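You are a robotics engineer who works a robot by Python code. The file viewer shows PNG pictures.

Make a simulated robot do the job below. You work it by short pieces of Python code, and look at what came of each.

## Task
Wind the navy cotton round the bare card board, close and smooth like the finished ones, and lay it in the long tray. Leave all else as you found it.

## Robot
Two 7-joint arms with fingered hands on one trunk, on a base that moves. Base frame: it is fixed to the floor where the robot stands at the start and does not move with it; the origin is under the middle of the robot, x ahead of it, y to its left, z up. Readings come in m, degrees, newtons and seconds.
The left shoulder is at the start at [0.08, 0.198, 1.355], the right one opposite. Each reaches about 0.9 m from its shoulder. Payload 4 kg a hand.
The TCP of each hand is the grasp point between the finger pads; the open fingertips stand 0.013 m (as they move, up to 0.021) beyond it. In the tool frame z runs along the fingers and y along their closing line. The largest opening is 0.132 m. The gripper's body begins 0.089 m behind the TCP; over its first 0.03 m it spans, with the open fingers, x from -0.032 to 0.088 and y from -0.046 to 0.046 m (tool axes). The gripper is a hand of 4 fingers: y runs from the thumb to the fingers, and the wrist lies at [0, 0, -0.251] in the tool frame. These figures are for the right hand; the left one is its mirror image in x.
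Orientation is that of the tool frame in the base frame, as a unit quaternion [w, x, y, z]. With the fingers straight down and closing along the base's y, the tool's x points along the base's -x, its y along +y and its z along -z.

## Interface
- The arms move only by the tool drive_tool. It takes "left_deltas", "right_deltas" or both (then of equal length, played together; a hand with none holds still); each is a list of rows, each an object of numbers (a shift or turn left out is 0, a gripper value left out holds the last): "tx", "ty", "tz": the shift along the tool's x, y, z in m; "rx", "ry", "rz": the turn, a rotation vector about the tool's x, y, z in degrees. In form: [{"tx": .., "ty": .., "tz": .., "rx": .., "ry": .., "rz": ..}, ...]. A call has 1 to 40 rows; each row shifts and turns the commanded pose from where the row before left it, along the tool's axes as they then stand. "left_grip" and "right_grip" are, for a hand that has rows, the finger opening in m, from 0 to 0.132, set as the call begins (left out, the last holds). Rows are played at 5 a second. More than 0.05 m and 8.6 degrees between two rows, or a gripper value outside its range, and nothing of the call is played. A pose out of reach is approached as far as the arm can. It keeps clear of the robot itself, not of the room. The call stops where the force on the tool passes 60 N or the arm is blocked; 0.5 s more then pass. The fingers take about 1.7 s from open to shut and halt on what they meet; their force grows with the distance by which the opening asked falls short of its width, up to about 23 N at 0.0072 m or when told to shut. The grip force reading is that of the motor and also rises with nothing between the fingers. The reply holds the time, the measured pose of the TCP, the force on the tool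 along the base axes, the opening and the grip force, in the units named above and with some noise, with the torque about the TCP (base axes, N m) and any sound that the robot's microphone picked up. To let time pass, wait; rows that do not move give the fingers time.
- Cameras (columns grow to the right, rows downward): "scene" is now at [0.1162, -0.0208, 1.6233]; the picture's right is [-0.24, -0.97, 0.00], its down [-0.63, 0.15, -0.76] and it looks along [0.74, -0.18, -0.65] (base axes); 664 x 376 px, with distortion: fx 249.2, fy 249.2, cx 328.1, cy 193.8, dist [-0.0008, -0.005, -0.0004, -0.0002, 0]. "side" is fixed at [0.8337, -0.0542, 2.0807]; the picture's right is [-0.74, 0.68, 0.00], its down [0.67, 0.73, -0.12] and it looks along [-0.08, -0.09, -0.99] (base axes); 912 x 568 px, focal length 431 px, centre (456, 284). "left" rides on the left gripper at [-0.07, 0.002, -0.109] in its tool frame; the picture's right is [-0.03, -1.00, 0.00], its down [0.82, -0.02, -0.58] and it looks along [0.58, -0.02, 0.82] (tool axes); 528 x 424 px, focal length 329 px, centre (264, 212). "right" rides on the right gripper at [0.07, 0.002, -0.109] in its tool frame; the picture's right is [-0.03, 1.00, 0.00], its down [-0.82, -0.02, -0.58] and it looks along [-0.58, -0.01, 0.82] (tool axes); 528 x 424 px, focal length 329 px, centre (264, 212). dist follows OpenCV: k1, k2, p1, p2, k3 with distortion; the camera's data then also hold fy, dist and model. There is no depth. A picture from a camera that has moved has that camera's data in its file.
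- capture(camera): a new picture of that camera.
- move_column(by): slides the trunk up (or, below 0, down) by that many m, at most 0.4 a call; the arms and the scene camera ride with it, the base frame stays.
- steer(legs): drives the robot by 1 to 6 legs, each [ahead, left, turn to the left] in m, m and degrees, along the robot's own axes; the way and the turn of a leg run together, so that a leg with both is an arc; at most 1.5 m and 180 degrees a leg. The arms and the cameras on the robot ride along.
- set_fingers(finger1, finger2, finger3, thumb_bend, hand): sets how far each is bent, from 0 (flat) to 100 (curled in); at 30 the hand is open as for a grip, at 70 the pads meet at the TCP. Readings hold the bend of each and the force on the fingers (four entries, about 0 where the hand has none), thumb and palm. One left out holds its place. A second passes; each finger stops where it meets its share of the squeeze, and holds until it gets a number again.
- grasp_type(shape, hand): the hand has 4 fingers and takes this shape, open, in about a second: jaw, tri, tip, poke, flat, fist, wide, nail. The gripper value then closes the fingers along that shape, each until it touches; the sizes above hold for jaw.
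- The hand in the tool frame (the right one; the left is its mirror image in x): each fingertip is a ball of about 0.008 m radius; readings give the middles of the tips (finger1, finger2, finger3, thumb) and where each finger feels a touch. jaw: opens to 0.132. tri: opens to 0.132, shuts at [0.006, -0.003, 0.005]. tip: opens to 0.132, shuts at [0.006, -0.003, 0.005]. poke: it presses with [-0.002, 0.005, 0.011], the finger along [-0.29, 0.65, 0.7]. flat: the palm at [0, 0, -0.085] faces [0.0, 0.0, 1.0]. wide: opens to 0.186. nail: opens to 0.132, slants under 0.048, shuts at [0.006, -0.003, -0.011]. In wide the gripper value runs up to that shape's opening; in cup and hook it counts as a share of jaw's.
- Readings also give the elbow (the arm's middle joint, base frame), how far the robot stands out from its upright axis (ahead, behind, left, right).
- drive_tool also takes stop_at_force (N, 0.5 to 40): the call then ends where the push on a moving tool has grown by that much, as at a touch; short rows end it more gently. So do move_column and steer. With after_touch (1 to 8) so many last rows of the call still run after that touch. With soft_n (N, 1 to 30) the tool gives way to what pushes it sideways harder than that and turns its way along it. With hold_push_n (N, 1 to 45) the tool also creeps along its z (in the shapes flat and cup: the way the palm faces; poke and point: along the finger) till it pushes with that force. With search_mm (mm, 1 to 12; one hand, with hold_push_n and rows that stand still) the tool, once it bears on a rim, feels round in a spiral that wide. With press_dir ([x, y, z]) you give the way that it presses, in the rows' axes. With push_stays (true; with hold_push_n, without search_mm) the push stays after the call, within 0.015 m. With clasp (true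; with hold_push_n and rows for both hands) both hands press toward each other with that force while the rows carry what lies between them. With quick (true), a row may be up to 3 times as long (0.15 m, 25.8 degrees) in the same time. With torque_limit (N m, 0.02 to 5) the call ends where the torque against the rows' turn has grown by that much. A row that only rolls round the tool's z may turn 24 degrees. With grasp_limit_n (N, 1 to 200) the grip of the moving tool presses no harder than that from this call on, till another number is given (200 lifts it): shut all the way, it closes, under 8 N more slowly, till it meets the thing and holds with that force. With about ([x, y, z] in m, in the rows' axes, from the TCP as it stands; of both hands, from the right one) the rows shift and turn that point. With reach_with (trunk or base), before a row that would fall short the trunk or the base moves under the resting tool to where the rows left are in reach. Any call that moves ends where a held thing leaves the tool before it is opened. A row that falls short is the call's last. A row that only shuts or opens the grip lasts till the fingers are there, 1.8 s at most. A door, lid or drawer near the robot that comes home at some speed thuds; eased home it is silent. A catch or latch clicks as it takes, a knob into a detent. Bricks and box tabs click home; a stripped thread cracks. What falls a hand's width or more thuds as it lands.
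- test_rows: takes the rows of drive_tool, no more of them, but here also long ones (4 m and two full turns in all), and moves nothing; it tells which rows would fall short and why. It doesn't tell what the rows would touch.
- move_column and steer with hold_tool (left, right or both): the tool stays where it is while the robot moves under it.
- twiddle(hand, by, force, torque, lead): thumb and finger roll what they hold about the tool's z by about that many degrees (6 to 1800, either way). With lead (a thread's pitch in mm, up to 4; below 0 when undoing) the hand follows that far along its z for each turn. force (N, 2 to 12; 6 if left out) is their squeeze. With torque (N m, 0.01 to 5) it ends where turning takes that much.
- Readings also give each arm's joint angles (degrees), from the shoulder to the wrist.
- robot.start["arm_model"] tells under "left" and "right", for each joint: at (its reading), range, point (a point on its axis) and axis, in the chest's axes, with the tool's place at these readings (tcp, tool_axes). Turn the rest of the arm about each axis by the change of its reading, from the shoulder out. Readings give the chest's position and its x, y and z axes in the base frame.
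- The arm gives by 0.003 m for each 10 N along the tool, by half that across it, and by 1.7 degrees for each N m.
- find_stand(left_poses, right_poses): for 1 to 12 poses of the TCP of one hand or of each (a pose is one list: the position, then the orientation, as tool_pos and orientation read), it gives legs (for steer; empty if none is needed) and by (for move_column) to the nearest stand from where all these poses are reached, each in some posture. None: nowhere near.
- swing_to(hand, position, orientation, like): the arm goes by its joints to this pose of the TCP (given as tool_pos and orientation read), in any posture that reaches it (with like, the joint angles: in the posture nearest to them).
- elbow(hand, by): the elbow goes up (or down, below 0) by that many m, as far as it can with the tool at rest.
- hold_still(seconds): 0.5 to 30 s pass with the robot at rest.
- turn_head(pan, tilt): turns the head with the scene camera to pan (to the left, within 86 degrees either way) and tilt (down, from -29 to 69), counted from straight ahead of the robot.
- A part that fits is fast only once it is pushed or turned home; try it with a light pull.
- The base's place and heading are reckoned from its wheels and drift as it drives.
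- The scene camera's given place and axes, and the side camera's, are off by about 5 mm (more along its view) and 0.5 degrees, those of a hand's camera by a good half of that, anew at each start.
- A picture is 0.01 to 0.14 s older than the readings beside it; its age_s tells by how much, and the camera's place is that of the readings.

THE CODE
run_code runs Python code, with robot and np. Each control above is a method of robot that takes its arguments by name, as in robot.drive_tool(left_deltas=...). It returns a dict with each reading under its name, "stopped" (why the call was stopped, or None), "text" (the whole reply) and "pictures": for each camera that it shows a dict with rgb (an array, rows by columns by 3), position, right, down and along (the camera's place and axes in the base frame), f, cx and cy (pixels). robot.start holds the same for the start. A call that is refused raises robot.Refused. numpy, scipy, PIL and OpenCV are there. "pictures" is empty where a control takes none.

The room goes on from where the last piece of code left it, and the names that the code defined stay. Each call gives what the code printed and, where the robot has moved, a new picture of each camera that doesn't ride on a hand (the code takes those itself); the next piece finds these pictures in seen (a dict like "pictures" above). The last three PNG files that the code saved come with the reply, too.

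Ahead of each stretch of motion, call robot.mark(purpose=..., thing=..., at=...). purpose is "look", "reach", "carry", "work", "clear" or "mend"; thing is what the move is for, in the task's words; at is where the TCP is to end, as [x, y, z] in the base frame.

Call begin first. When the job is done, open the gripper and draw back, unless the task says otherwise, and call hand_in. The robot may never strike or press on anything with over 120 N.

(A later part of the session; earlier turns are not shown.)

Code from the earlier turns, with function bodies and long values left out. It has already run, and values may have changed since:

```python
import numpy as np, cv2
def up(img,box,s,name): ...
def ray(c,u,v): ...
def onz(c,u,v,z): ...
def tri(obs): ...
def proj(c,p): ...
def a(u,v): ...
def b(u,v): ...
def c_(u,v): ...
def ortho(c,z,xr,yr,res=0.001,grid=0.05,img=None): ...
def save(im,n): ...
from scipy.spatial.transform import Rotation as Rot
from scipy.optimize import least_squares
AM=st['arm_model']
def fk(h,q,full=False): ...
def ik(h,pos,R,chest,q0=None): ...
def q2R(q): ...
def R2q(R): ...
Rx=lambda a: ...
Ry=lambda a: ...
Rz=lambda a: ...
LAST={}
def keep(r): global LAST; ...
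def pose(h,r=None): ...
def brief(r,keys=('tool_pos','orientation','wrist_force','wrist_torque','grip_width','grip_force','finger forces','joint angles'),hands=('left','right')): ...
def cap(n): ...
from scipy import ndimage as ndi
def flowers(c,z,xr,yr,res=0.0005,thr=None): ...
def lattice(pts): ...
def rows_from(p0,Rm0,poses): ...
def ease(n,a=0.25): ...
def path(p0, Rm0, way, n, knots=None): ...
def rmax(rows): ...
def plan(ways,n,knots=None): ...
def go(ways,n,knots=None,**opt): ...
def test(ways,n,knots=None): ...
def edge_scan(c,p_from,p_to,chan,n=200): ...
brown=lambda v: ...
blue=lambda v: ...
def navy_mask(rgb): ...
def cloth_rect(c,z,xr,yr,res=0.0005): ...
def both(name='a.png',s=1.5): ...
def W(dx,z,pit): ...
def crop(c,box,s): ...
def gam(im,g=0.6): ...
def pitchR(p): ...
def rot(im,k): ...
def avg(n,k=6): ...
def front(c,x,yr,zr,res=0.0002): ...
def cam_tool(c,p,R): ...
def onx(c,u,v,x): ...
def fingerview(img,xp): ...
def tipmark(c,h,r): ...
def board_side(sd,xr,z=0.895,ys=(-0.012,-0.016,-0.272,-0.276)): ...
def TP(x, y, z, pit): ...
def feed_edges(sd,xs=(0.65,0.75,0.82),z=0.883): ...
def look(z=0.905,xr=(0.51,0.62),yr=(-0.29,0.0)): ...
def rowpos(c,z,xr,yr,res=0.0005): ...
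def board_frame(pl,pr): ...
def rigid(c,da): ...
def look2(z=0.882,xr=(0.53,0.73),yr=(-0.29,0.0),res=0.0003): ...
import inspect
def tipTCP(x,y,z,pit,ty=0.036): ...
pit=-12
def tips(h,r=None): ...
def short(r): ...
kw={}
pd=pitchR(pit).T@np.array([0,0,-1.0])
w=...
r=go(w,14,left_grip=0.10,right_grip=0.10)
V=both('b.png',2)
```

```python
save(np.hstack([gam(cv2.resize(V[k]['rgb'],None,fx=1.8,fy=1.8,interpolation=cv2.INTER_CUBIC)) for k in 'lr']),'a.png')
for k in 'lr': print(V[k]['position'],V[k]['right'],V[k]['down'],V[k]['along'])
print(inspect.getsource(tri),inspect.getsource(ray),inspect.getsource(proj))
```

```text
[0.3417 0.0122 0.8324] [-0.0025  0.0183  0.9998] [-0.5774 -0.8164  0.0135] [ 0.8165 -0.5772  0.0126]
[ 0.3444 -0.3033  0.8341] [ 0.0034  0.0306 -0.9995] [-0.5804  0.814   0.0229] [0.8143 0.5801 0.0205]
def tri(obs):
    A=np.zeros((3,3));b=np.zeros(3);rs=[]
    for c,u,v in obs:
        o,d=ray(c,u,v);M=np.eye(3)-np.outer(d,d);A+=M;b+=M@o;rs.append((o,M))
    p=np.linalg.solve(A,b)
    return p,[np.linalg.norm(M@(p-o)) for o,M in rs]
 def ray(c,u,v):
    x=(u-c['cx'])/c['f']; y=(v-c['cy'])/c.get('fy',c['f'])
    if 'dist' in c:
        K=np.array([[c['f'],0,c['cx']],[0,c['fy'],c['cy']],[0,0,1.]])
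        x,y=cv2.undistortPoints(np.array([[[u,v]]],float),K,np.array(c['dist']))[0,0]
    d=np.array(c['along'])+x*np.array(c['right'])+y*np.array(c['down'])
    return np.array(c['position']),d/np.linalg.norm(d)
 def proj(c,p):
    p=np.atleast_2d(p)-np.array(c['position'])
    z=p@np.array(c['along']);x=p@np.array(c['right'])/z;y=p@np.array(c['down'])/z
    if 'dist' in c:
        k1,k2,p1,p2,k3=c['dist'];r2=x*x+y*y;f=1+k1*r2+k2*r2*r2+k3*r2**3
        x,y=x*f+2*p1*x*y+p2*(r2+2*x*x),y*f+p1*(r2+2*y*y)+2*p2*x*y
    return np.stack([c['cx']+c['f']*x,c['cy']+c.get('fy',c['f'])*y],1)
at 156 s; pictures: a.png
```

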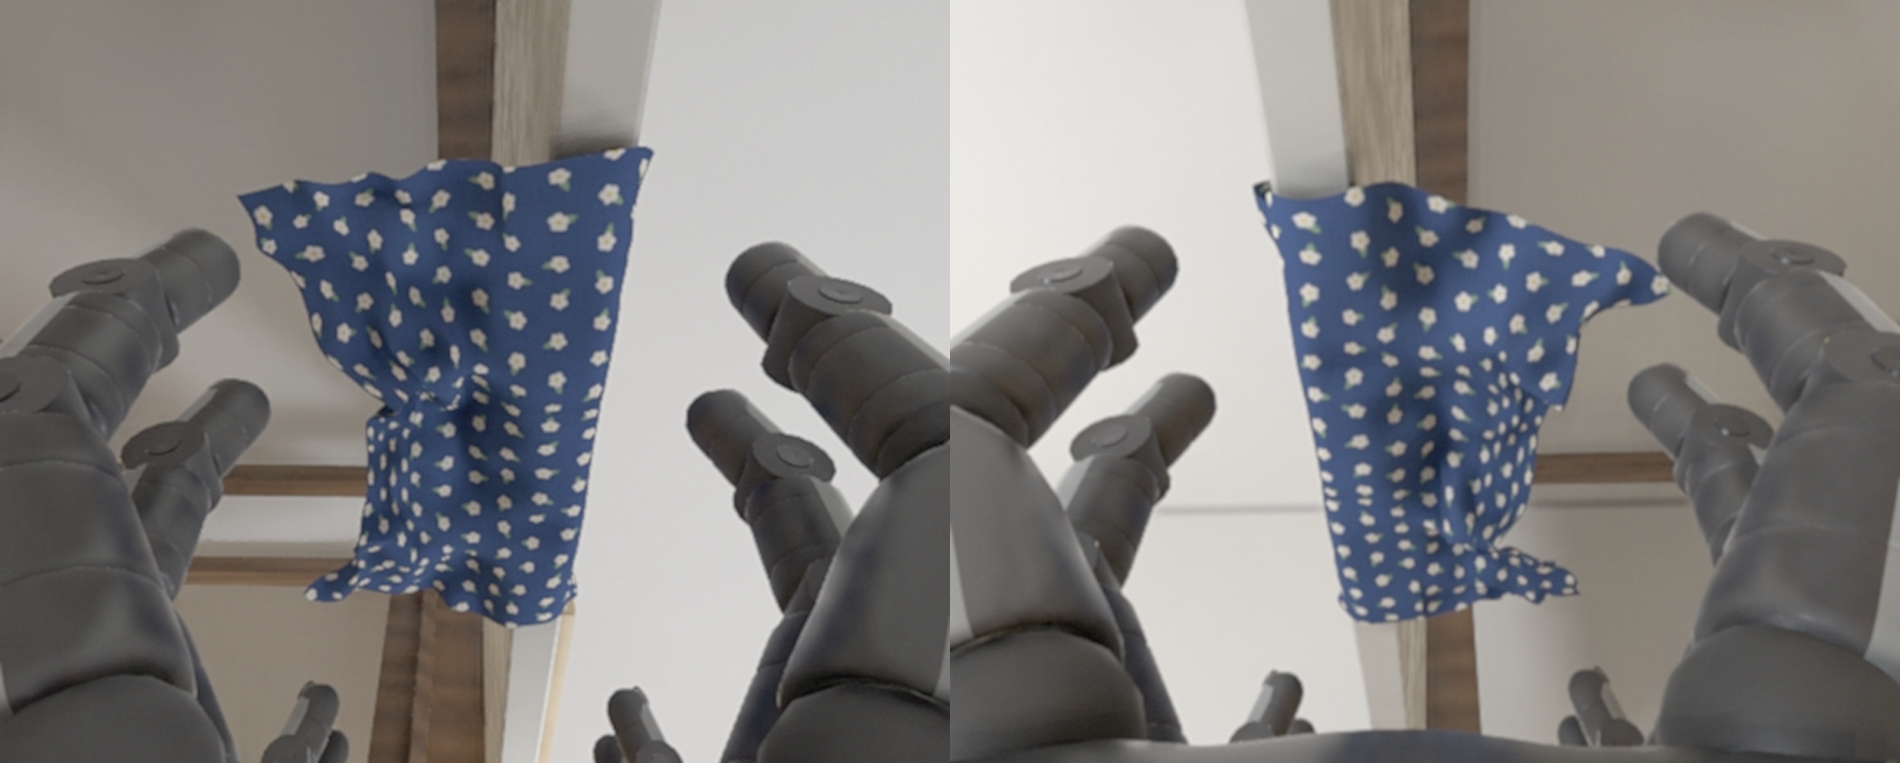

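```python
def blobs(c,sig=1.2,thr=35):
    im=c['rgb'].astype(float);g=ndi.gaussian_filter(im[...,0],sig)
    blue=ndi.binary_closing(ndi.gaussian_filter(im[...,2]-im[...,0],1)>18,iterations=5);blue=ndi.binary_fill_holes(blue)
    mx=ndi.maximum_filter(g,5);mn=ndi.minimum_filter(g,11)
    ok=(g==mx)&(mx-mn>thr)&ndi.binary_erosion(blue,iterations=1)
    out=[]
    for v,u in zip(*np.nonzero(ok)):
        w=np.clip(g[v-3:v+4,u-3:u+4]-(mn[v,u]+mx[v,u])/2,0,None)
        if w.shape!=(7,7): continue
        cy,cx=ndi.center_of_mass(w);out.append([u-3+cx,v-3+cy])
    return np.array(out),blue
def upright(c,k,s=4,box=None):
    im=gam(cv2.resize(c['rgb'],None,fx=s,fy=s,interpolation=cv2.INTER_CUBIC))
    return im
print(tri([(V['l'],238/1.8,194/1.8),(V['r'],(1578-950)/1.8,595/1.8)]))
print(tri([(V['l'],305/1.8,597/1.8),(V['r'],(1670-950)/1.8,290/1.8)]))
print(LAST['trunk travel left (down, up)'])
BL,ml=blobs(V['l']);BR,mr=blobs(V['r']);print(len(BL),len(BR))
save(np.vstack([front(V[k],0.505,(-0.28,-0.01),(0.745,0.89),0.00018) for k in 'lr']),'a.png')
```

```text
(array([ 0.5205, -0.0457,  0.7648]), [np.float64(0.0024062842622290304), np.float64(0.002406284262228918)])
(array([ 0.5033, -0.221 ,  0.7625]), [np.float64(0.0018411831696126986), np.float64(0.0018411831696127886)])
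[-0.768, 0.072]
124 114
at 156 s; pictures: a.png
```

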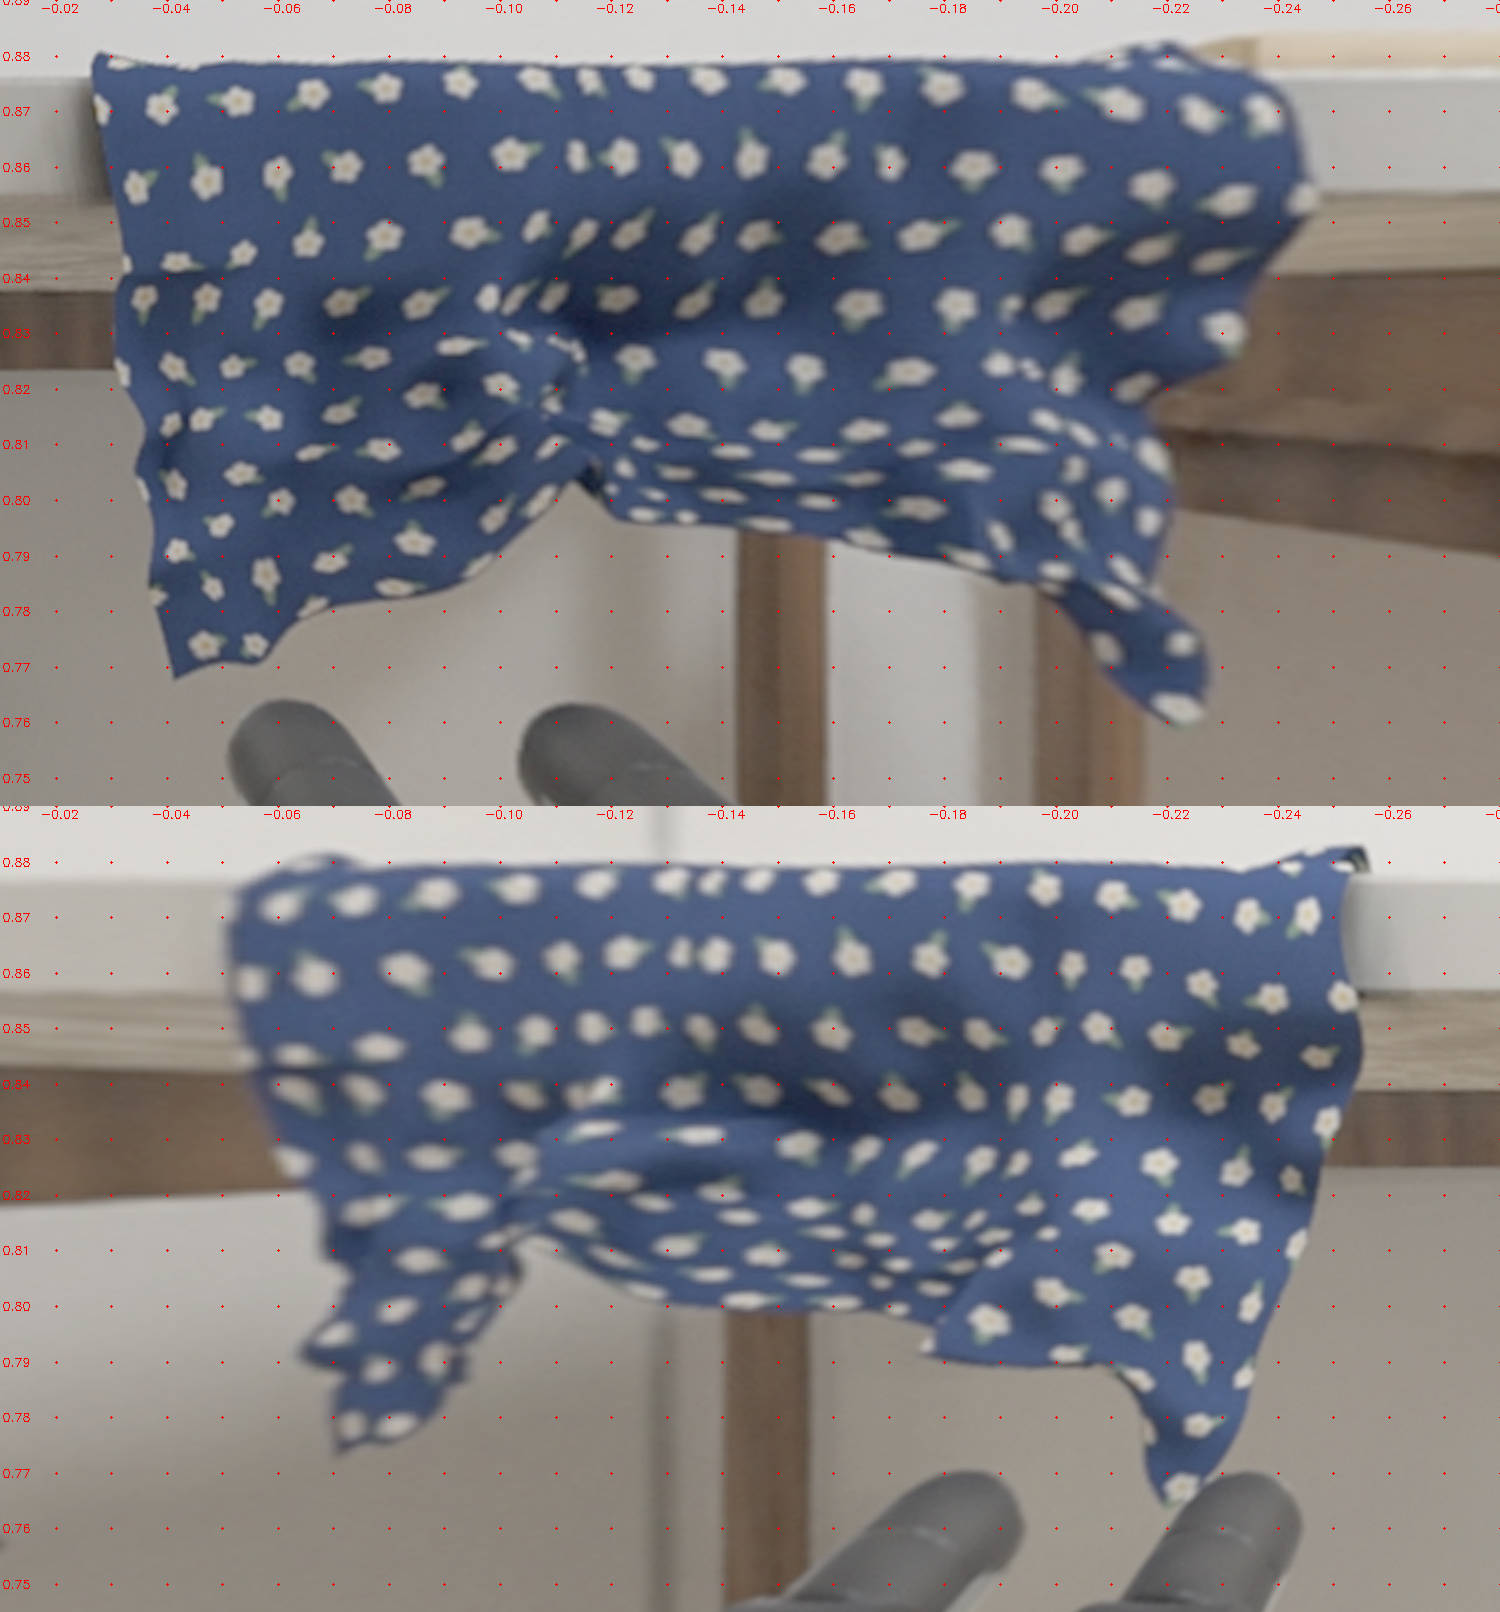

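```python
def sideR(h,yaw=65,tilt=0,cam='down'):
    s=-1 if h=='left' else 1
    a=np.radians(yaw);t=np.radians(tilt)
    z=np.array([np.cos(a)*np.cos(t),s*np.sin(a)*np.cos(t),np.sin(t)])
    up=np.array([0,0,1.]);up=up-z*(up@z);up/=np.linalg.norm(up)
    x=up*(1 if h=='left' else -1)*(1 if cam=='down' else -1)
    return np.stack([x,np.cross(z,x),z],1)
print(AM['left']['range']);print(AM['right']['range'])
for h in ('left','right'): print(LAST[h+'_joint angles'],LAST[h+'_elbow'],LAST[h+" joints allow a turn about the tool's z of"])
ch=np.array(LAST['chest position'])
for cam in ('down','up'):
  for dz in (0,-0.12,-0.2):
    for h,p,t in (('left',[0.522,-0.058,0.797],8),('right',[0.514,-0.219,0.80],15),('left',[0.515,-0.047,0.70],0),('right',[0.515,-0.253,0.70],0)):
        q,e1,e2=ik(h,np.array(p),sideR(h,65,t,cam),ch+[0,0,dz],LAST[h+'_joint angles'])
        print(cam,dz,h,p[2],np.round(q),round(e1,1),round(e2,1),np.round(fk(h,q,True)[2][3]+ch+[0,0,dz],2))
```

```text
[[-107.0, 107.0], [-66.0, 124.0], [-26.0, 95.0], [2.0, 147.0], [-164.0, 164.0], [-164.0, 164.0], [-172.0, 172.0]]
[[-107.0, 107.0], [-66.0, 124.0], [-26.0, 95.0], [2.0, 147.0], [-164.0, 164.0], [-164.0, 164.0], [-172.0, 172.0]]
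[-58.2, -22.8, -2.6, 81.0, 49.2, 75.7, 107.4] [0.0774, 0.1388, 1.0349] [280.0, -60.0]
[-59.1, -23.3, -1.3, 80.2, 49.5, 76.7, 107.4] [0.0802, -0.4326, 1.0368] [60.0, -280.0]
down 0 left 0.797 [  23.   27.  -12.   19.  133. -112.  161.] 9.2 3.3 [0.28 0.11 1.06]
down 0 right 0.8 [  20.   25.  -12.   19.  140. -115.  160.] 16.5 5.9 [ 0.27 -0.39  1.05]
down 0 left 0.7 [ 24.  25. -12.  19. 118. -94. 150.] 30.9 10.9 [0.26 0.11 1.05]
down 0 right 0.7 [ 26.  25. -12.  19. 117. -95. 151.] 31.3 11.1 [ 0.26 -0.41  1.05]
down -0.12 left 0.797 [  21.  -19.   64.    3.  136. -111.  171.] 6.7 4.0 [0.22 0.08 0.99]
down -0.12 right 0.8 [  18.  -15.   56.    3.  145. -116.  171.] 5.1 2.9 [ 0.22 -0.37  0.97]
down -0.12 left 0.7 [  25.    0.   28.   17.  125. -110.  171.] 0.0 0.0 [0.23 0.1  0.94]
down -0.12 right 0.7 [  26.    1.   28.   16.  125. -111.  171.] 0.0 0.0 [ 0.24 -0.4   0.94]
down -0.2 left 0.797 [  20.  -41.   93.    3.  136. -103.  171.] 13.2 8.6 [0.18 0.07 0.96]
down -0.2 right 0.8 [  16.  -37.   87.    3.  145. -107.  171.] 11.5 6.9 [ 0.18 -0.36  0.94]
down -0.2 left 0.7 [  24.  -24.   71.    3.  126. -106.  171.] 6.2 4.0 [0.21 0.08 0.92]
down -0.2 right 0.7 [  25.  -23.   70.    3.  126. -107.  171.] 7.0 4.5 [ 0.21 -0.38  0.92]
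up 0 left 0.797 [  23.   27.  -12.   19. -121.  112.   87.] 9.2 3.3 [0.28 0.11 1.06]
up 0 right 0.8 [  19.   25.  -12.   19. -116.  115.   84.] 16.5 5.9 [ 0.27 -0.39  1.05]
up 0 left 0.7 [  24.   25.  -12.   19. -119.   94.   93.] 30.9 10.9 [0.26 0.11 1.05]
up 0 right 0.7 [  25.   25.  -12.   19. -120.   95.   93.] 31.3 11.1 [ 0.26 -0.41  1.05]
up -0.12 left 0.797 [  22.   -1.    1.   70. -117.  110.  124.] 0.0 0.0 [0.16 0.06 0.9 ]
up -0.12 right 0.8 [  19.    1.   -2.   65. -110.  111.  117.] 0.0 0.0 [ 0.17 -0.36  0.9 ]
up -0.12 left 0.7 [  25.   10.   -6.   49. -126.  110.  109.] 0.0 0.0 [0.2  0.08 0.91]
up -0.12 right 0.7 [  26.   11.   -5.   48. -127.  111.  108.] 0.0 0.0 [ 0.21 -0.38  0.91]
up -0.2 left 0.797 [  22.  -10.    9.   86. -116.  107.  141.] 0.0 0.0 [0.14 0.05 0.82]
up -0.2 right 0.8 [  19.  -10.    7.   83. -107.  105.  136.] 0.0 0.0 [ 0.13 -0.34  0.82]
up -0.2 left 0.7 [  25.   -4.    3.   74. -126.  110.  128.] 0.0 0.0 [0.15 0.06 0.82]
up -0.2 right 0.7 [  26.   -4.    4.   73. -127.  111.  127.] 0.0 0.0 [ 0.16 -0.36  0.82]
at 156 s; pictures: none, as the robot has not moved
```

```python
def ikpath(h,way,n,dz=0,knots=None,show=3):
    ch=np.array(LAST['chest position'])+[0,0,dz];p0,R0=pose(h)
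    q,e1,e2=ik(h,p0,R0,ch,LAST[h+'_joint angles']);print(h,'start',np.round(q),round(e1,1))
    for i,(p,R) in enumerate(path(p0,R0,way,n,knots)):
        q,e1,e2=ik(h,p,R,ch,q)
        if i%show==0 or i==n-1 or e1>0.5: print('  ',i,np.round(p,3),np.round(q),round(e1,1),round(e2,1))
PL=np.array([0.522,-0.058,0.797]);PR=np.array([0.514,-0.219,0.80])
RL=sideR('left',65,8,'up');RR=sideR('right',65,15,'up')
pre={'left':[(np.array([0.47,-0.01,0.805]),sideR('left',50,4,'up')),(PL-RL[:,2]*0.05,RL)],'right':[(np.array([0.465,-0.275,0.805]),sideR('right',50,7,'up')),(PR-RR[:,2]*0.05,RR)]}
for h in pre: ikpath(h,pre[h],20,-0.16)
print([rmax(v) for v in plan(pre,20).values()])
```

```text
left start [-58. -42.  11. 114.  66.  69.  80.] 0.0
   0 [ 0.451 -0.055  0.834] [-57. -43.  10. 113.  65.  67.  81.] 0.0 0.0
   3 [ 0.451 -0.043  0.833] [-45. -44.   7. 112.  52.  51.  92.] 0.0 0.0
   6 [ 0.453 -0.028  0.83 ] [ -6. -43.   4. 109. -28.  38. 156.] 0.0 0.0
   9 [ 0.457 -0.017  0.823] [ 24. -37.   5. 103. -83.  72. 168.] 0.0 0.0
   12 [ 0.462 -0.012  0.815] [  35.  -28.    5.   99. -105.   94.  152.] 0.0 0.0
   15 [ 0.471 -0.01   0.804] [  37.  -21.    5.   96. -120.  108.  136.] 0.0 0.0
   18 [ 0.497 -0.013  0.792] [  32.   -6.    2.   81. -125.  120.  127.] 0.0 0.0
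   19 [ 0.501 -0.013  0.79 ] [  32.   -4.    2.   78. -126.  122.  126.] 0.0 0.0
right start [-59. -43.  12. 113.  66.  69.  81.] 0.0
   0 [ 0.45  -0.237  0.835] [-58. -43.  12. 113.  65.  67.  82.] 0.0 0.0
   3 [ 0.45  -0.25   0.834] [-45. -45.   8. 111.  51.  52.  93.] 0.0 0.0
   6 [ 0.452 -0.265  0.83 ] [ -8. -43.   4. 107. -25.  39. 153.] 0.0 0.0
   9 [ 0.455 -0.272  0.824] [ 22. -37.   5. 101. -79.  71. 165.] 0.0 0.0
   12 [ 0.459 -0.275  0.814] [  33.  -29.    5.   98. -102.   94.  149.] 0.0 0.0
   15 [ 0.467 -0.274  0.803] [  35.  -20.    4.   93. -116.  108.  133.] 0.0 0.0
   18 [ 0.49  -0.264  0.789] [  29.   -5.    0.   76. -118.  120.  122.] 0.0 0.0
   19 [ 0.494 -0.263  0.787] [  28.   -3.   -0.   73. -119.  121.  120.] 0.0 0.0
[(np.float64(0.01103849581286366), np.float64(7.2359857098897296)), (np.float64(0.010744126372368984), np.float64(7.293011294720271))]
at 156 s; pictures: none, as the robot has not moved
```

```python
robot.mark(purpose='mend',thing='navy cotton',at=[0.501,-0.013,0.79])
r=keep(robot.move_column(by=-0.16,hold_tool='both')); short(r); print(r['chest position'])
test(pre,20)
r=go(pre,20,left_grip=0.05,right_grip=0.05); short(r); brief(r,('joint angles','elbow'))
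V=both('b.png',1.8);V['s']=cap('scene');V['d']=cap('side')
save(gam(crop(V['s'],(255,150,405,270),9)),'c.png')
```

```text
t 159.2 stop None []
   left [0.4512, -0.0567, 0.8345] F [-0.5, -0.2, -0.1] w 0.0975 ff [0.0, 0.0, 0.1, 0.1, 0.1, 0.1]
   right [0.4508, -0.2337, 0.8356] F [-0.8, 0.4, -0.1] w 0.0991 ff [0.0, 0.0, 0.0, 0.1, 0.0, 0.0]
[0.0522, -0.1476, 1.2008]
[(np.float64(0.011038459971111785), np.float64(7.2359857098897296)), (np.float64(0.01075731706152667), np.float64(7.29287494966125))]
left hand would fall short: row 9, 10, 11, 12, 13, 14, 15, 16, 17, 18, 19, 20 (row 9: the arm would meet the robot's body; short by 0.004 m and 7.0 degrees; another posture of the arm reaches the last pose; with reach_with the robot looks for a place from which the rows are in reach)
right hand would fall short: row 9, 10, 11, 12, 13, 14, 15, 16 (row 9: the arm would meet the robot's body; short by 0.004 m and 7.0 degrees; another posture of the arm reaches the last pose; with reach_with the robot looks for a place from which the rows are in reach)
left fingertips at the last pose, as now bent (base frame): [[0.555, 0.009, 0.808], [0.557, 0.005, 0.772], [0.452, -0.044, 0.772], [0.45, -0.04, 0.809]]
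right fingertips at the last pose, as now bent (base frame): [[0.546, -0.288, 0.804], [0.55, -0.279, 0.77], [0.445, -0.23, 0.77], [0.441, -0.238, 0.805]]
t 162.3 stop None []
   left [0.4547, -0.0255, 0.8273] F [-0.4, -0.4, 0.5] w 0.0485 ff [0.0, 0.1, 0.0, 0.0, 0.0, 0.0]
   right [0.4533, -0.2684, 0.8285] F [-0.5, -0.4, -0.2] w 0.0497 ff [0.0, 0.0, 0.1, 0.0, 0.0, 0.0]
t 162.3 stopped None base [0.0521, -0.1492, 0.1] chest [0.0517, -0.1475, 1.2008] out [0.433, 0.275, 0.275, 0.275]
  left {'joint angles': [2.3, -37.0, -4.3, 111.1, -46.9, 44.2, 166.5], 'elbow': [-0.0541, 0.0428, 0.9183]}
  right {'joint angles': [1.9, -38.2, -1.3, 108.2, -44.6, 46.5, 162.5], 'elbow': [-0.0496, -0.3419, 0.9161]}
at 162 s; pictures: scene, side, b.png, c.png
```

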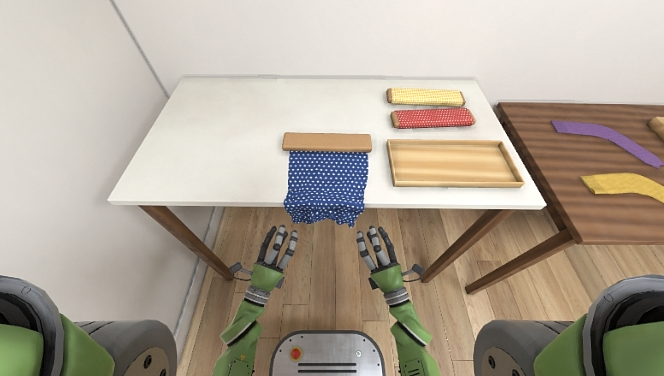

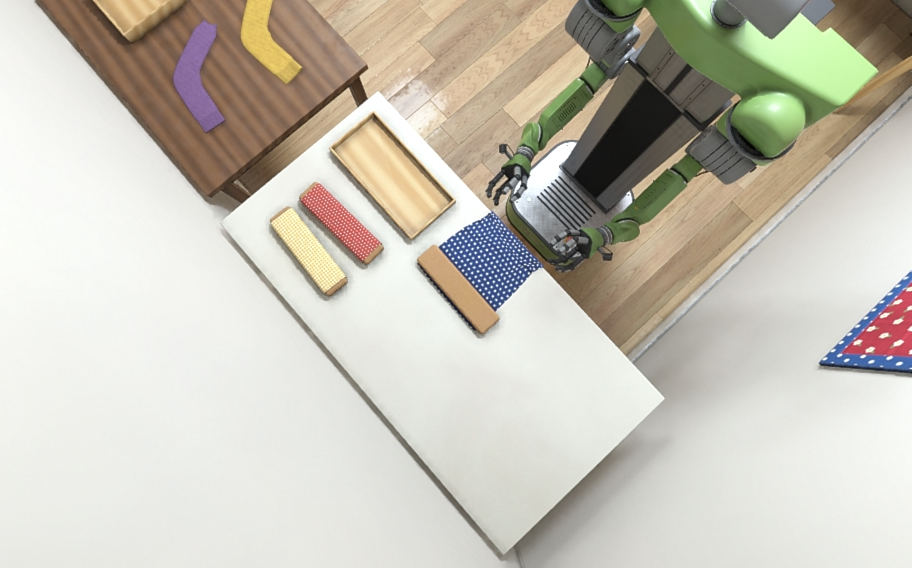

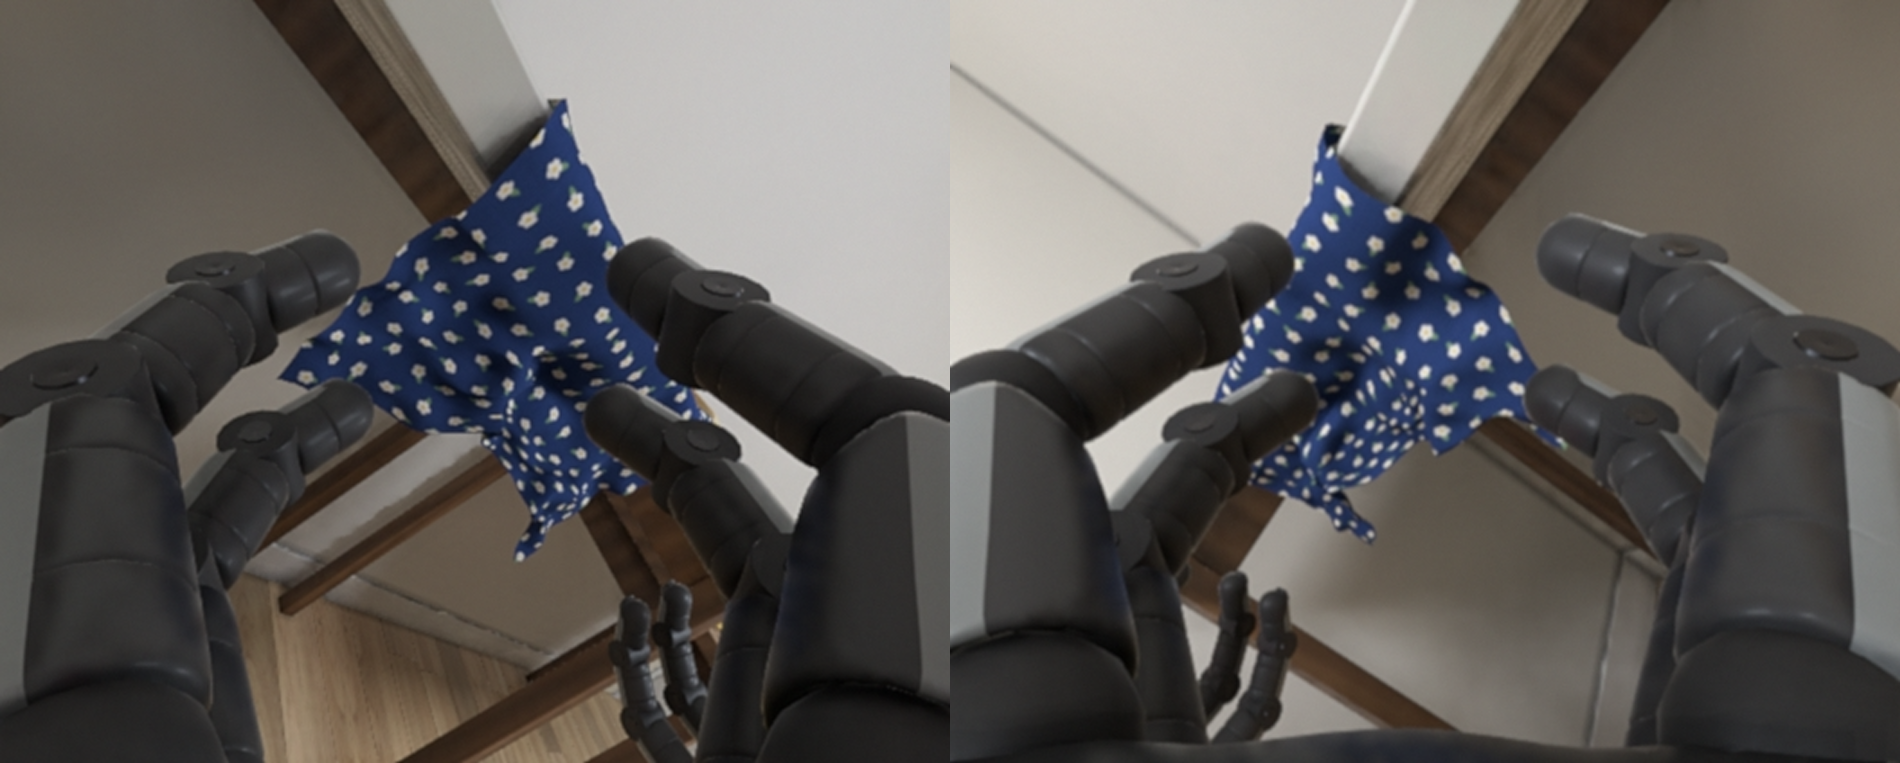

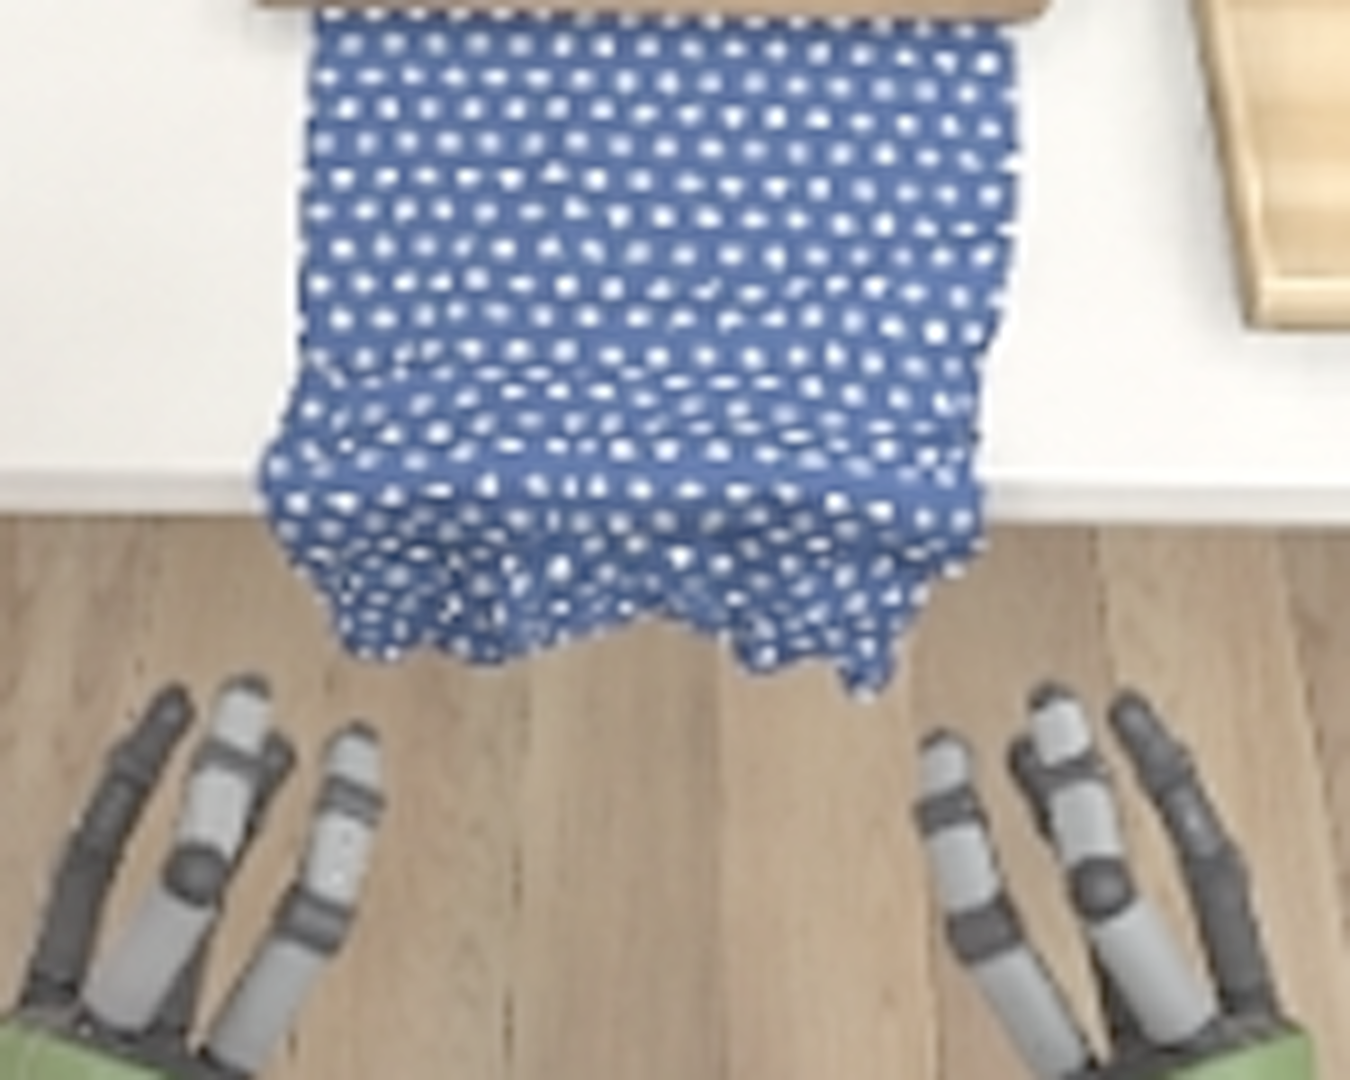

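```python
def t2(ways,n,knots=None):
    kw=plan(ways,n,knots); t=robot.test_rows(**kw)['text']; print([tuple(np.round(rmax(v),3)) for v in kw.values()], [l for l in t.split('\n') if 'fingertips' not in l])
for yaw in (65,55,45):
    RL=sideR('left',yaw,8,'up');RR=sideR('right',yaw,15,'up')
    w={'left':[(PL-RL[:,2]*0.05,RL)],'right':[(PR-RR[:,2]*0.05,RR)]}
    print(yaw);t2(w,12)
    w={'left':[(np.array([0.485,-0.01,0.80]),sideR('left',25,0,'up')),(PL-RL[:,2]*0.05,RL)],'right':[(np.array([0.48,-0.28,0.80]),sideR('right',25,0,'up')),(PR-RR[:,2]*0.05,RR)]}
    t2(w,18)
```

```text
65
[(np.float64(0.006), np.float64(6.754)), (np.float64(0.006), np.float64(6.395))] ["left hand would fall short: row 2, 3, 4, 5, 6, 7, 8, 9, 10, 11 (row 2: the arm would meet the robot's body; short by 0.004 m and 4.0 degrees; another posture of the arm reaches the last pose; with reach_with the robot looks for a place from which the rows are in reach)", "right hand would fall short: row 2, 3, 4, 5, 6, 7, 8, 9, 10, 11 (row 2: the arm would meet the robot's body; short by 0.003 m and 4.0 degrees; another posture of the arm reaches the last pose; with reach_with the robot looks for a place from which the rows are in reach)"]
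[(np.float64(0.006), np.float64(6.735)), (np.float64(0.006), np.float64(6.85))] ["left hand would fall short: row 2, 3, 4, 5, 6, 7, 8, 9, 10, 11, 12, 13, 14, 15, 16, 17 (row 2: the arm would meet the robot's body; short by 0.003 m and 3.0 degrees; another posture of the arm reaches the last pose; with reach_with the robot looks for a place from which the rows are in reach)", "right hand would fall short: row 2, 3, 4, 5, 6, 7, 8, 9, 10, 11, 12, 13, 14, 15, 16, 17 (row 2: the arm would meet the robot's body; short by 0.003 m and 3.0 degrees; another posture of the arm reaches the last pose; with reach_with the robot looks for a place from which the rows are in reach)"]
55
[(np.float64(0.006), np.float64(6.256)), (np.float64(0.006), np.float64(5.941))] ["left hand would fall short: row 2, 3, 4, 5, 6, 7, 8, 9, 10, 11 (row 2: the arm would meet the robot's body; short by 0.003 m and 4.0 degrees; another posture of the arm reaches the last pose; with reach_with the robot looks for a place from which the rows are in reach)", "right hand would fall short: row 2, 3, 4, 5, 6, 7, 8, 9, 10, 11 (row 2: the arm would meet the robot's body; short by 0.003 m and 3.0 degrees; another posture of the arm reaches the last pose; with reach_with the robot looks for a place from which the rows are in reach)"]
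[(np.float64(0.006), np.float64(6.051)), (np.float64(0.005), np.float64(6.207))] ["left hand would fall short: row 3, 4, 5, 6, 7, 8, 9, 10, 11, 12, 13, 14, 15, 16 (row 3: the arm would meet the robot's body; short by 0.004 m and 4.0 degrees; another posture of the arm reaches the last pose; with reach_with the robot looks for a place from which the rows are in reach)", "right hand would fall short: row 3, 4, 5, 6, 7, 8, 9, 10, 11 (row 3: the arm would meet the robot's body; short by 0.004 m and 4.0 degrees; another posture of the arm reaches the last pose; with reach_with the robot looks for a place from which the rows are in reach)"]
45
[(np.float64(0.005), np.float64(5.894)), (np.float64(0.005), np.float64(5.638))] ["left hand would fall short: row 2, 3, 4, 5, 6, 7, 8, 9, 10, 11 (row 2: the arm would meet the robot's body; short by 0.003 m and 3.0 degrees; another posture of the arm reaches the last pose; with reach_with the robot looks for a place from which the rows are in reach)", "right hand would fall short: row 2, 3, 4, 5, 6, 7, 8, 9, 10, 11 (row 2: the arm would meet the robot's body; short by 0.003 m and 3.0 degrees; another posture of the arm reaches the last pose; with reach_with the robot looks for a place from which the rows are in reach)"]
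[(np.float64(0.005), np.float64(5.383)), (np.float64(0.007), np.float64(5.609))] ["left hand would fall short: row 3, 4, 5, 6, 7, 8, 9, 10, 11, 12, 13 (row 3: the arm would meet the robot's body; short by 0.004 m and 3.0 degrees; another posture of the arm reaches the last pose; with reach_with the robot looks for a place from which the rows are in reach)", "right hand would fall short: row 3, 4, 5, 6, 7, 8, 9, 10, 11, 12 (row 3: the arm would meet the robot's body; short by 0.004 m and 3.0 degrees; another posture of the arm reaches the last pose; with reach_with the robot looks for a place from which the rows are in reach)"]
at 162 s; pictures: scene, side
```

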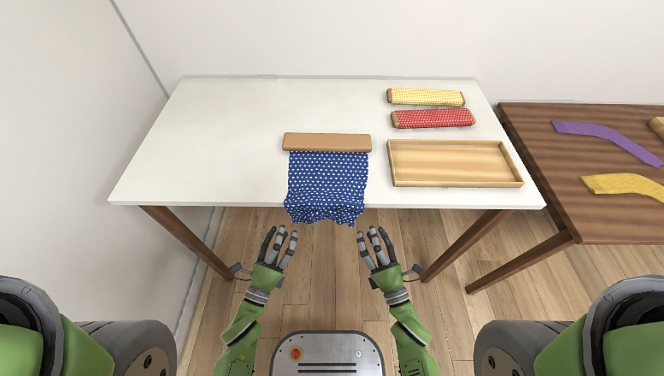

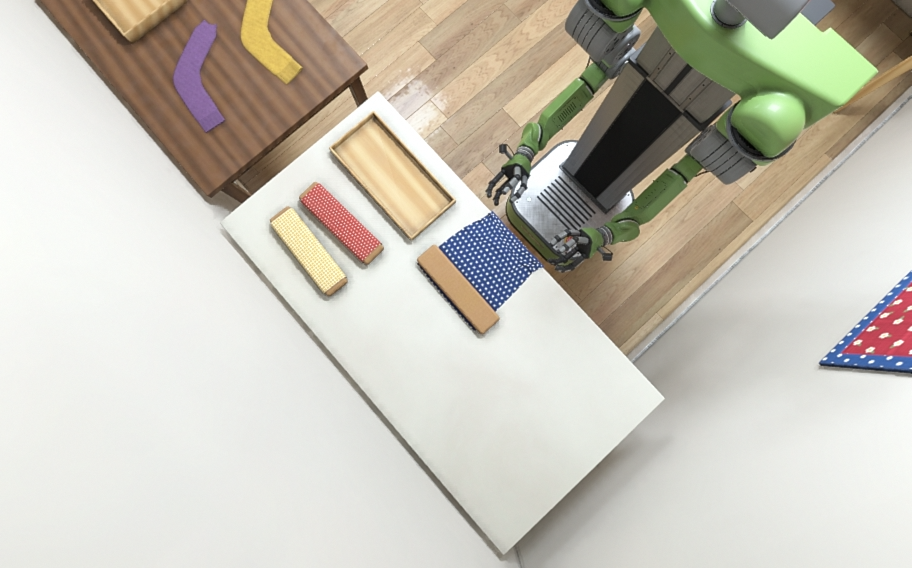

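```python
for h in ('left','right'): print(np.round(pose(h)[1],2))
RL=sideR('left',60,8,'up');RR=sideR('right',60,15,'up')
for y0,t0 in ((18,0),(10,0),(18,-15),(18,15)):
    w={'left':[(np.array([0.465,-0.005,0.81]),sideR('left',y0,t0,'up')),(PL-RL[:,2]*0.05,RL)],'right':[(np.array([0.46,-0.285,0.81]),sideR('right',y0,t0,'up')),(PR-RR[:,2]*0.05,RR)]}
    print(y0,t0);t2(w,20)
def ik_el(h,pos,R,ey,q0,dz=0):
    m=AM[h];lo,hi=np.array(m['range']).T;ch=np.array(LAST['chest position'])+[0,0,dz]
    def f(q):
        p,Rt,pts=fk(h,q,True)
        return np.r_[(p+ch-pos)*1000,Rot.from_matrix(Rt@R.T).as_rotvec()*200,(pts[3][1]+ch[1]-ey)*30]
    s=least_squares(f,np.clip(q0,lo+1.1,hi-1.1),bounds=(lo+1,hi-1));return np.round(s.x),round(np.linalg.norm(s.fun[:6]),1),np.round(fk(h,s.x,True)[2][3]+ch,3)
for ey in (0.05,0.1,0.15,0.2,0.25):
    print(ey,ik_el('left',*pose('left'),ey,LAST['left_joint angles']),ik_el('left',PL-RL[:,2]*0.05,RL,ey,[32,-4,2,78,-126,122,126]))
```

```text
[[-0.15  0.34  0.93]
 [-0.81  0.5  -0.32]
 [-0.57 -0.79  0.2 ]]
[[ 0.14  0.37  0.92]
 [-0.81 -0.5   0.32]
 [ 0.58 -0.79  0.23]]
18 0
[(np.float64(0.006), np.float64(6.231)), (np.float64(0.007), np.float64(6.337))] ["left hand would fall short: row 3, 4, 5, 6, 7, 8, 9, 10, 11, 12, 13, 14, 15, 16, 17, 18, 19 (row 3: the arm would meet the robot's body; short by 0.002 m and 4.0 degrees; another posture of the arm reaches the last pose; with reach_with the robot looks for a place from which the rows are in reach)", "right hand would fall short: row 3, 4, 5, 6, 7, 8, 9, 10, 11, 12, 13, 14, 15, 16 (row 3: the arm would meet the robot's body; short by 0.003 m and 4.0 degrees; another posture of the arm reaches the last pose; with reach_with the robot looks for a place from which the rows are in reach)"]
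10 0
[(np.float64(0.006), np.float64(6.82)), (np.float64(0.007), np.float64(6.916))] ["left hand would fall short: row 3, 4, 5, 6, 12, 13, 14, 15, 16, 17, 18, 19 (row 3: the arm would meet the robot's body; short by 0.002 m and 4.0 degrees; another posture of the arm reaches the last pose; with reach_with the robot looks for a place from which the rows are in reach)", "right hand would fall short: row 3, 4, 5, 6, 7, 12, 13, 14, 15, 16, 17, 18, 19 (row 3: the arm would meet the robot's body; short by 0.003 m and 4.0 degrees; another posture of the arm reaches the last pose; with reach_with the robot looks for a place from which the rows are in reach)"]
18 -15
[(np.float64(0.006), np.float64(6.825)), (np.float64(0.007), np.float64(7.069))] ["left hand would fall short: row 3, 4, 5, 6, 7, 8, 9, 10, 11 (row 3: the arm would meet the robot's body; short by 0.002 m and 4.0 degrees; another posture of the arm reaches the last pose; with reach_with the robot looks for a place from which the rows are in reach)", "right hand would fall short: row 3, 4, 5, 6, 7, 8, 9, 10, 11 (row 3: the arm would meet the robot's body; short by 0.003 m and 4.0 degrees; another posture of the arm reaches the last pose; with reach_with the robot looks for a place from which the rows are in reach)"]
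18 15
[(np.float64(0.006), np.float64(6.163)), (np.float64(0.007), np.float64(6.098))] ["left hand would fall short: row 3, 4, 5, 6, 12, 13, 14, 15, 16, 17, 18, 19 (row 3: the arm would meet the robot's body; short by 0.002 m and 4.0 degrees; another posture of the arm reaches the last pose; with reach_with the robot looks for a place from which the rows are in reach)", "right hand would fall short: row 3, 4, 5, 6, 7, 12, 13, 14, 15, 16, 17, 18, 19 (row 3: the arm would meet the robot's body; short by 0.003 m and 4.0 degrees; another posture of the arm reaches the last pose; with reach_with the robot looks for a place from which the rows are in reach)"]
0.05 (array([  3., -65.,  51.,  74., -44.,  53., 157.]), np.float64(0.0), array([-0.026,  0.043,  0.958])) (array([  32.,  -13.,   14.,   74., -121.,  115.,  127.]), np.float64(0.0), array([0.131, 0.05 , 0.87 ]))
0.1 (array([  3., -65.,  51.,  74., -44.,  53., 156.]), np.float64(0.1), array([-0.026,  0.043,  0.958])) (array([  32.,  -30.,   79.,    3., -125.,  119.,  102.]), np.float64(0.0), array([0.188, 0.085, 0.972]))
0.15 (array([  2., -65.,  51.,  74., -44.,  53., 156.]), np.float64(0.3), array([-0.026,  0.043,  0.958])) (array([  32.,  -30.,   78.,    3., -125.,  119.,  102.]), np.float64(0.0), array([0.188, 0.086, 0.972]))
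0.2 (array([  2., -65.,  51.,  74., -44.,  53., 156.]), np.float64(0.4), array([-0.026,  0.044,  0.958])) (array([  32.,  -30.,   78.,    3., -125.,  119.,  102.]), np.float64(0.1), array([0.188, 0.086, 0.972]))
0.25 (array([  2., -65.,  51.,  74., -43.,  53., 156.]), np.float64(0.5), array([-0.027,  0.044,  0.958])) (array([  32.,  -30.,   78.,    3., -125.,  119.,  102.]), np.float64(0.1), array([0.188, 0.086, 0.972]))
at 162 s; pictures: scene, side
```

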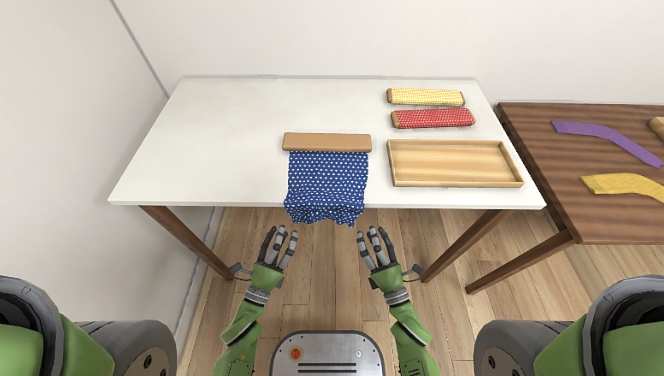

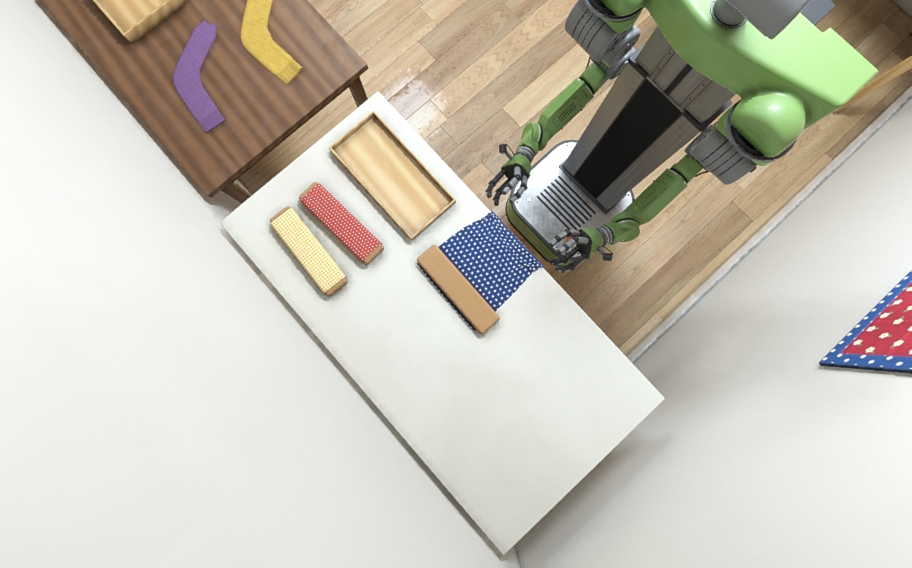

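```python
RL=sideR('left',60,8,'up');RR=sideR('right',60,15,'up')
def mir(p): return np.array([p[0],-0.295-p[1],p[2]])
for a,b in (((0.49,-0.01,0.77),(5,0)),((0.50,-0.005,0.76),(5,0)),((0.50,0.0,0.74),(5,-5)),((0.50,0.0,0.78),(0,0))):
  for c in ((0.505,0.0,0.76,40),(0.505,0.0,0.72,40)):
    a=np.array(a);cc=np.array(c[:3])
    w={'left':[(a,sideR('left',*b,'up')),(cc,sideR('left',c[3],0,'up')),(PL-RL[:,2]*0.04,RL)],'right':[(mir(a),sideR('right',*b,'up')),(mir(cc),sideR('right',c[3],0,'up')),(PR-RR[:,2]*0.04,RR)]}
    print(a,b,c);kw=plan(w,22);t=robot.test_rows(**kw)['text'];print('   ',[l[:110] for l in t.split('\n') if 'fingertips' not in l])
```

```text
[ 0.49 -0.01  0.77] (5, 0) (0.505, 0.0, 0.76, 40)
    ["left hand would fall short: row 13, 14, 15, 16, 17, 18, 19, 20, 21, 22 (row 13: the arm would meet the robot's", "right hand would fall short: row 13, 14, 15, 16, 17, 18, 19, 20, 21, 22 (row 13: the arm would meet the robot'"]
[ 0.49 -0.01  0.77] (5, 0) (0.505, 0.0, 0.72, 40)
    ["left hand would fall short: row 13, 14, 15, 16, 17, 18, 19, 20, 21, 22 (row 13: the arm would meet the robot's", "right hand would fall short: row 13, 14, 15, 16, 17, 18, 19, 20, 21, 22 (row 13: the arm would meet the robot'"]
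[ 0.5   -0.005  0.76 ] (5, 0) (0.505, 0.0, 0.76, 40)
    ["left hand would fall short: row 13, 14, 15, 16, 17, 18, 19, 20, 21, 22 (row 13: the arm would meet the robot's", "right hand would fall short: row 13, 14, 15, 16, 17, 18, 19, 20, 21, 22 (row 13: the arm would meet the robot'"]
[ 0.5   -0.005  0.76 ] (5, 0) (0.505, 0.0, 0.72, 40)
    ["left hand would fall short: row 13, 14, 15, 16, 17, 18, 19, 20, 21, 22 (row 13: the arm would meet the robot's", "right hand would fall short: row 13, 14, 15, 16, 17, 18, 19, 20, 21, 22 (row 13: the arm would meet the robot'"]
[0.5  0.   0.74] (5, -5) (0.505, 0.0, 0.76, 40)
    ['left hand would fall short: row 2, 3, 4, 13, 14, 15, 16, 17, 18, 19, 20, 21, 22 (row 2: the arm would meet the', 'right hand would fall short: row 2, 3, 4, 12, 14, 15, 16, 17, 18, 19, 20, 21, 22 (row 2: the arm would meet th']
[0.5  0.   0.74] (5, -5) (0.505, 0.0, 0.72, 40)
    ['left hand would fall short: row 2, 3, 4, 14, 15, 16, 17, 18, 19, 20, 21, 22 (row 2: the arm would meet the rob', 'right hand would fall short: row 2, 3, 4, 12, 14, 15, 16, 17, 18, 19, 20, 21, 22 (row 2: the arm would meet th']
[0.5  0.   0.78] (0, 0) (0.505, 0.0, 0.76, 40)
    ["left hand would fall short: row 14, 15, 16, 17, 18, 19, 20, 21, 22 (row 14: the arm would meet the robot's bod", "right hand would fall short: row 13, 14, 15, 16, 17, 18, 19, 20, 21, 22 (row 13: the arm would meet the robot'"]
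[0.5  0.   0.78] (0, 0) (0.505, 0.0, 0.72, 40)
    ["left hand would fall short: row 13, 14, 15, 16, 17, 18, 19, 20, 21, 22 (row 13: the arm would meet the robot's", "right hand would fall short: row 13, 14, 15, 16, 17, 18, 19, 20, 21, 22 (row 13: the arm would meet the robot'"]
at 162 s; pictures: scene, side
```

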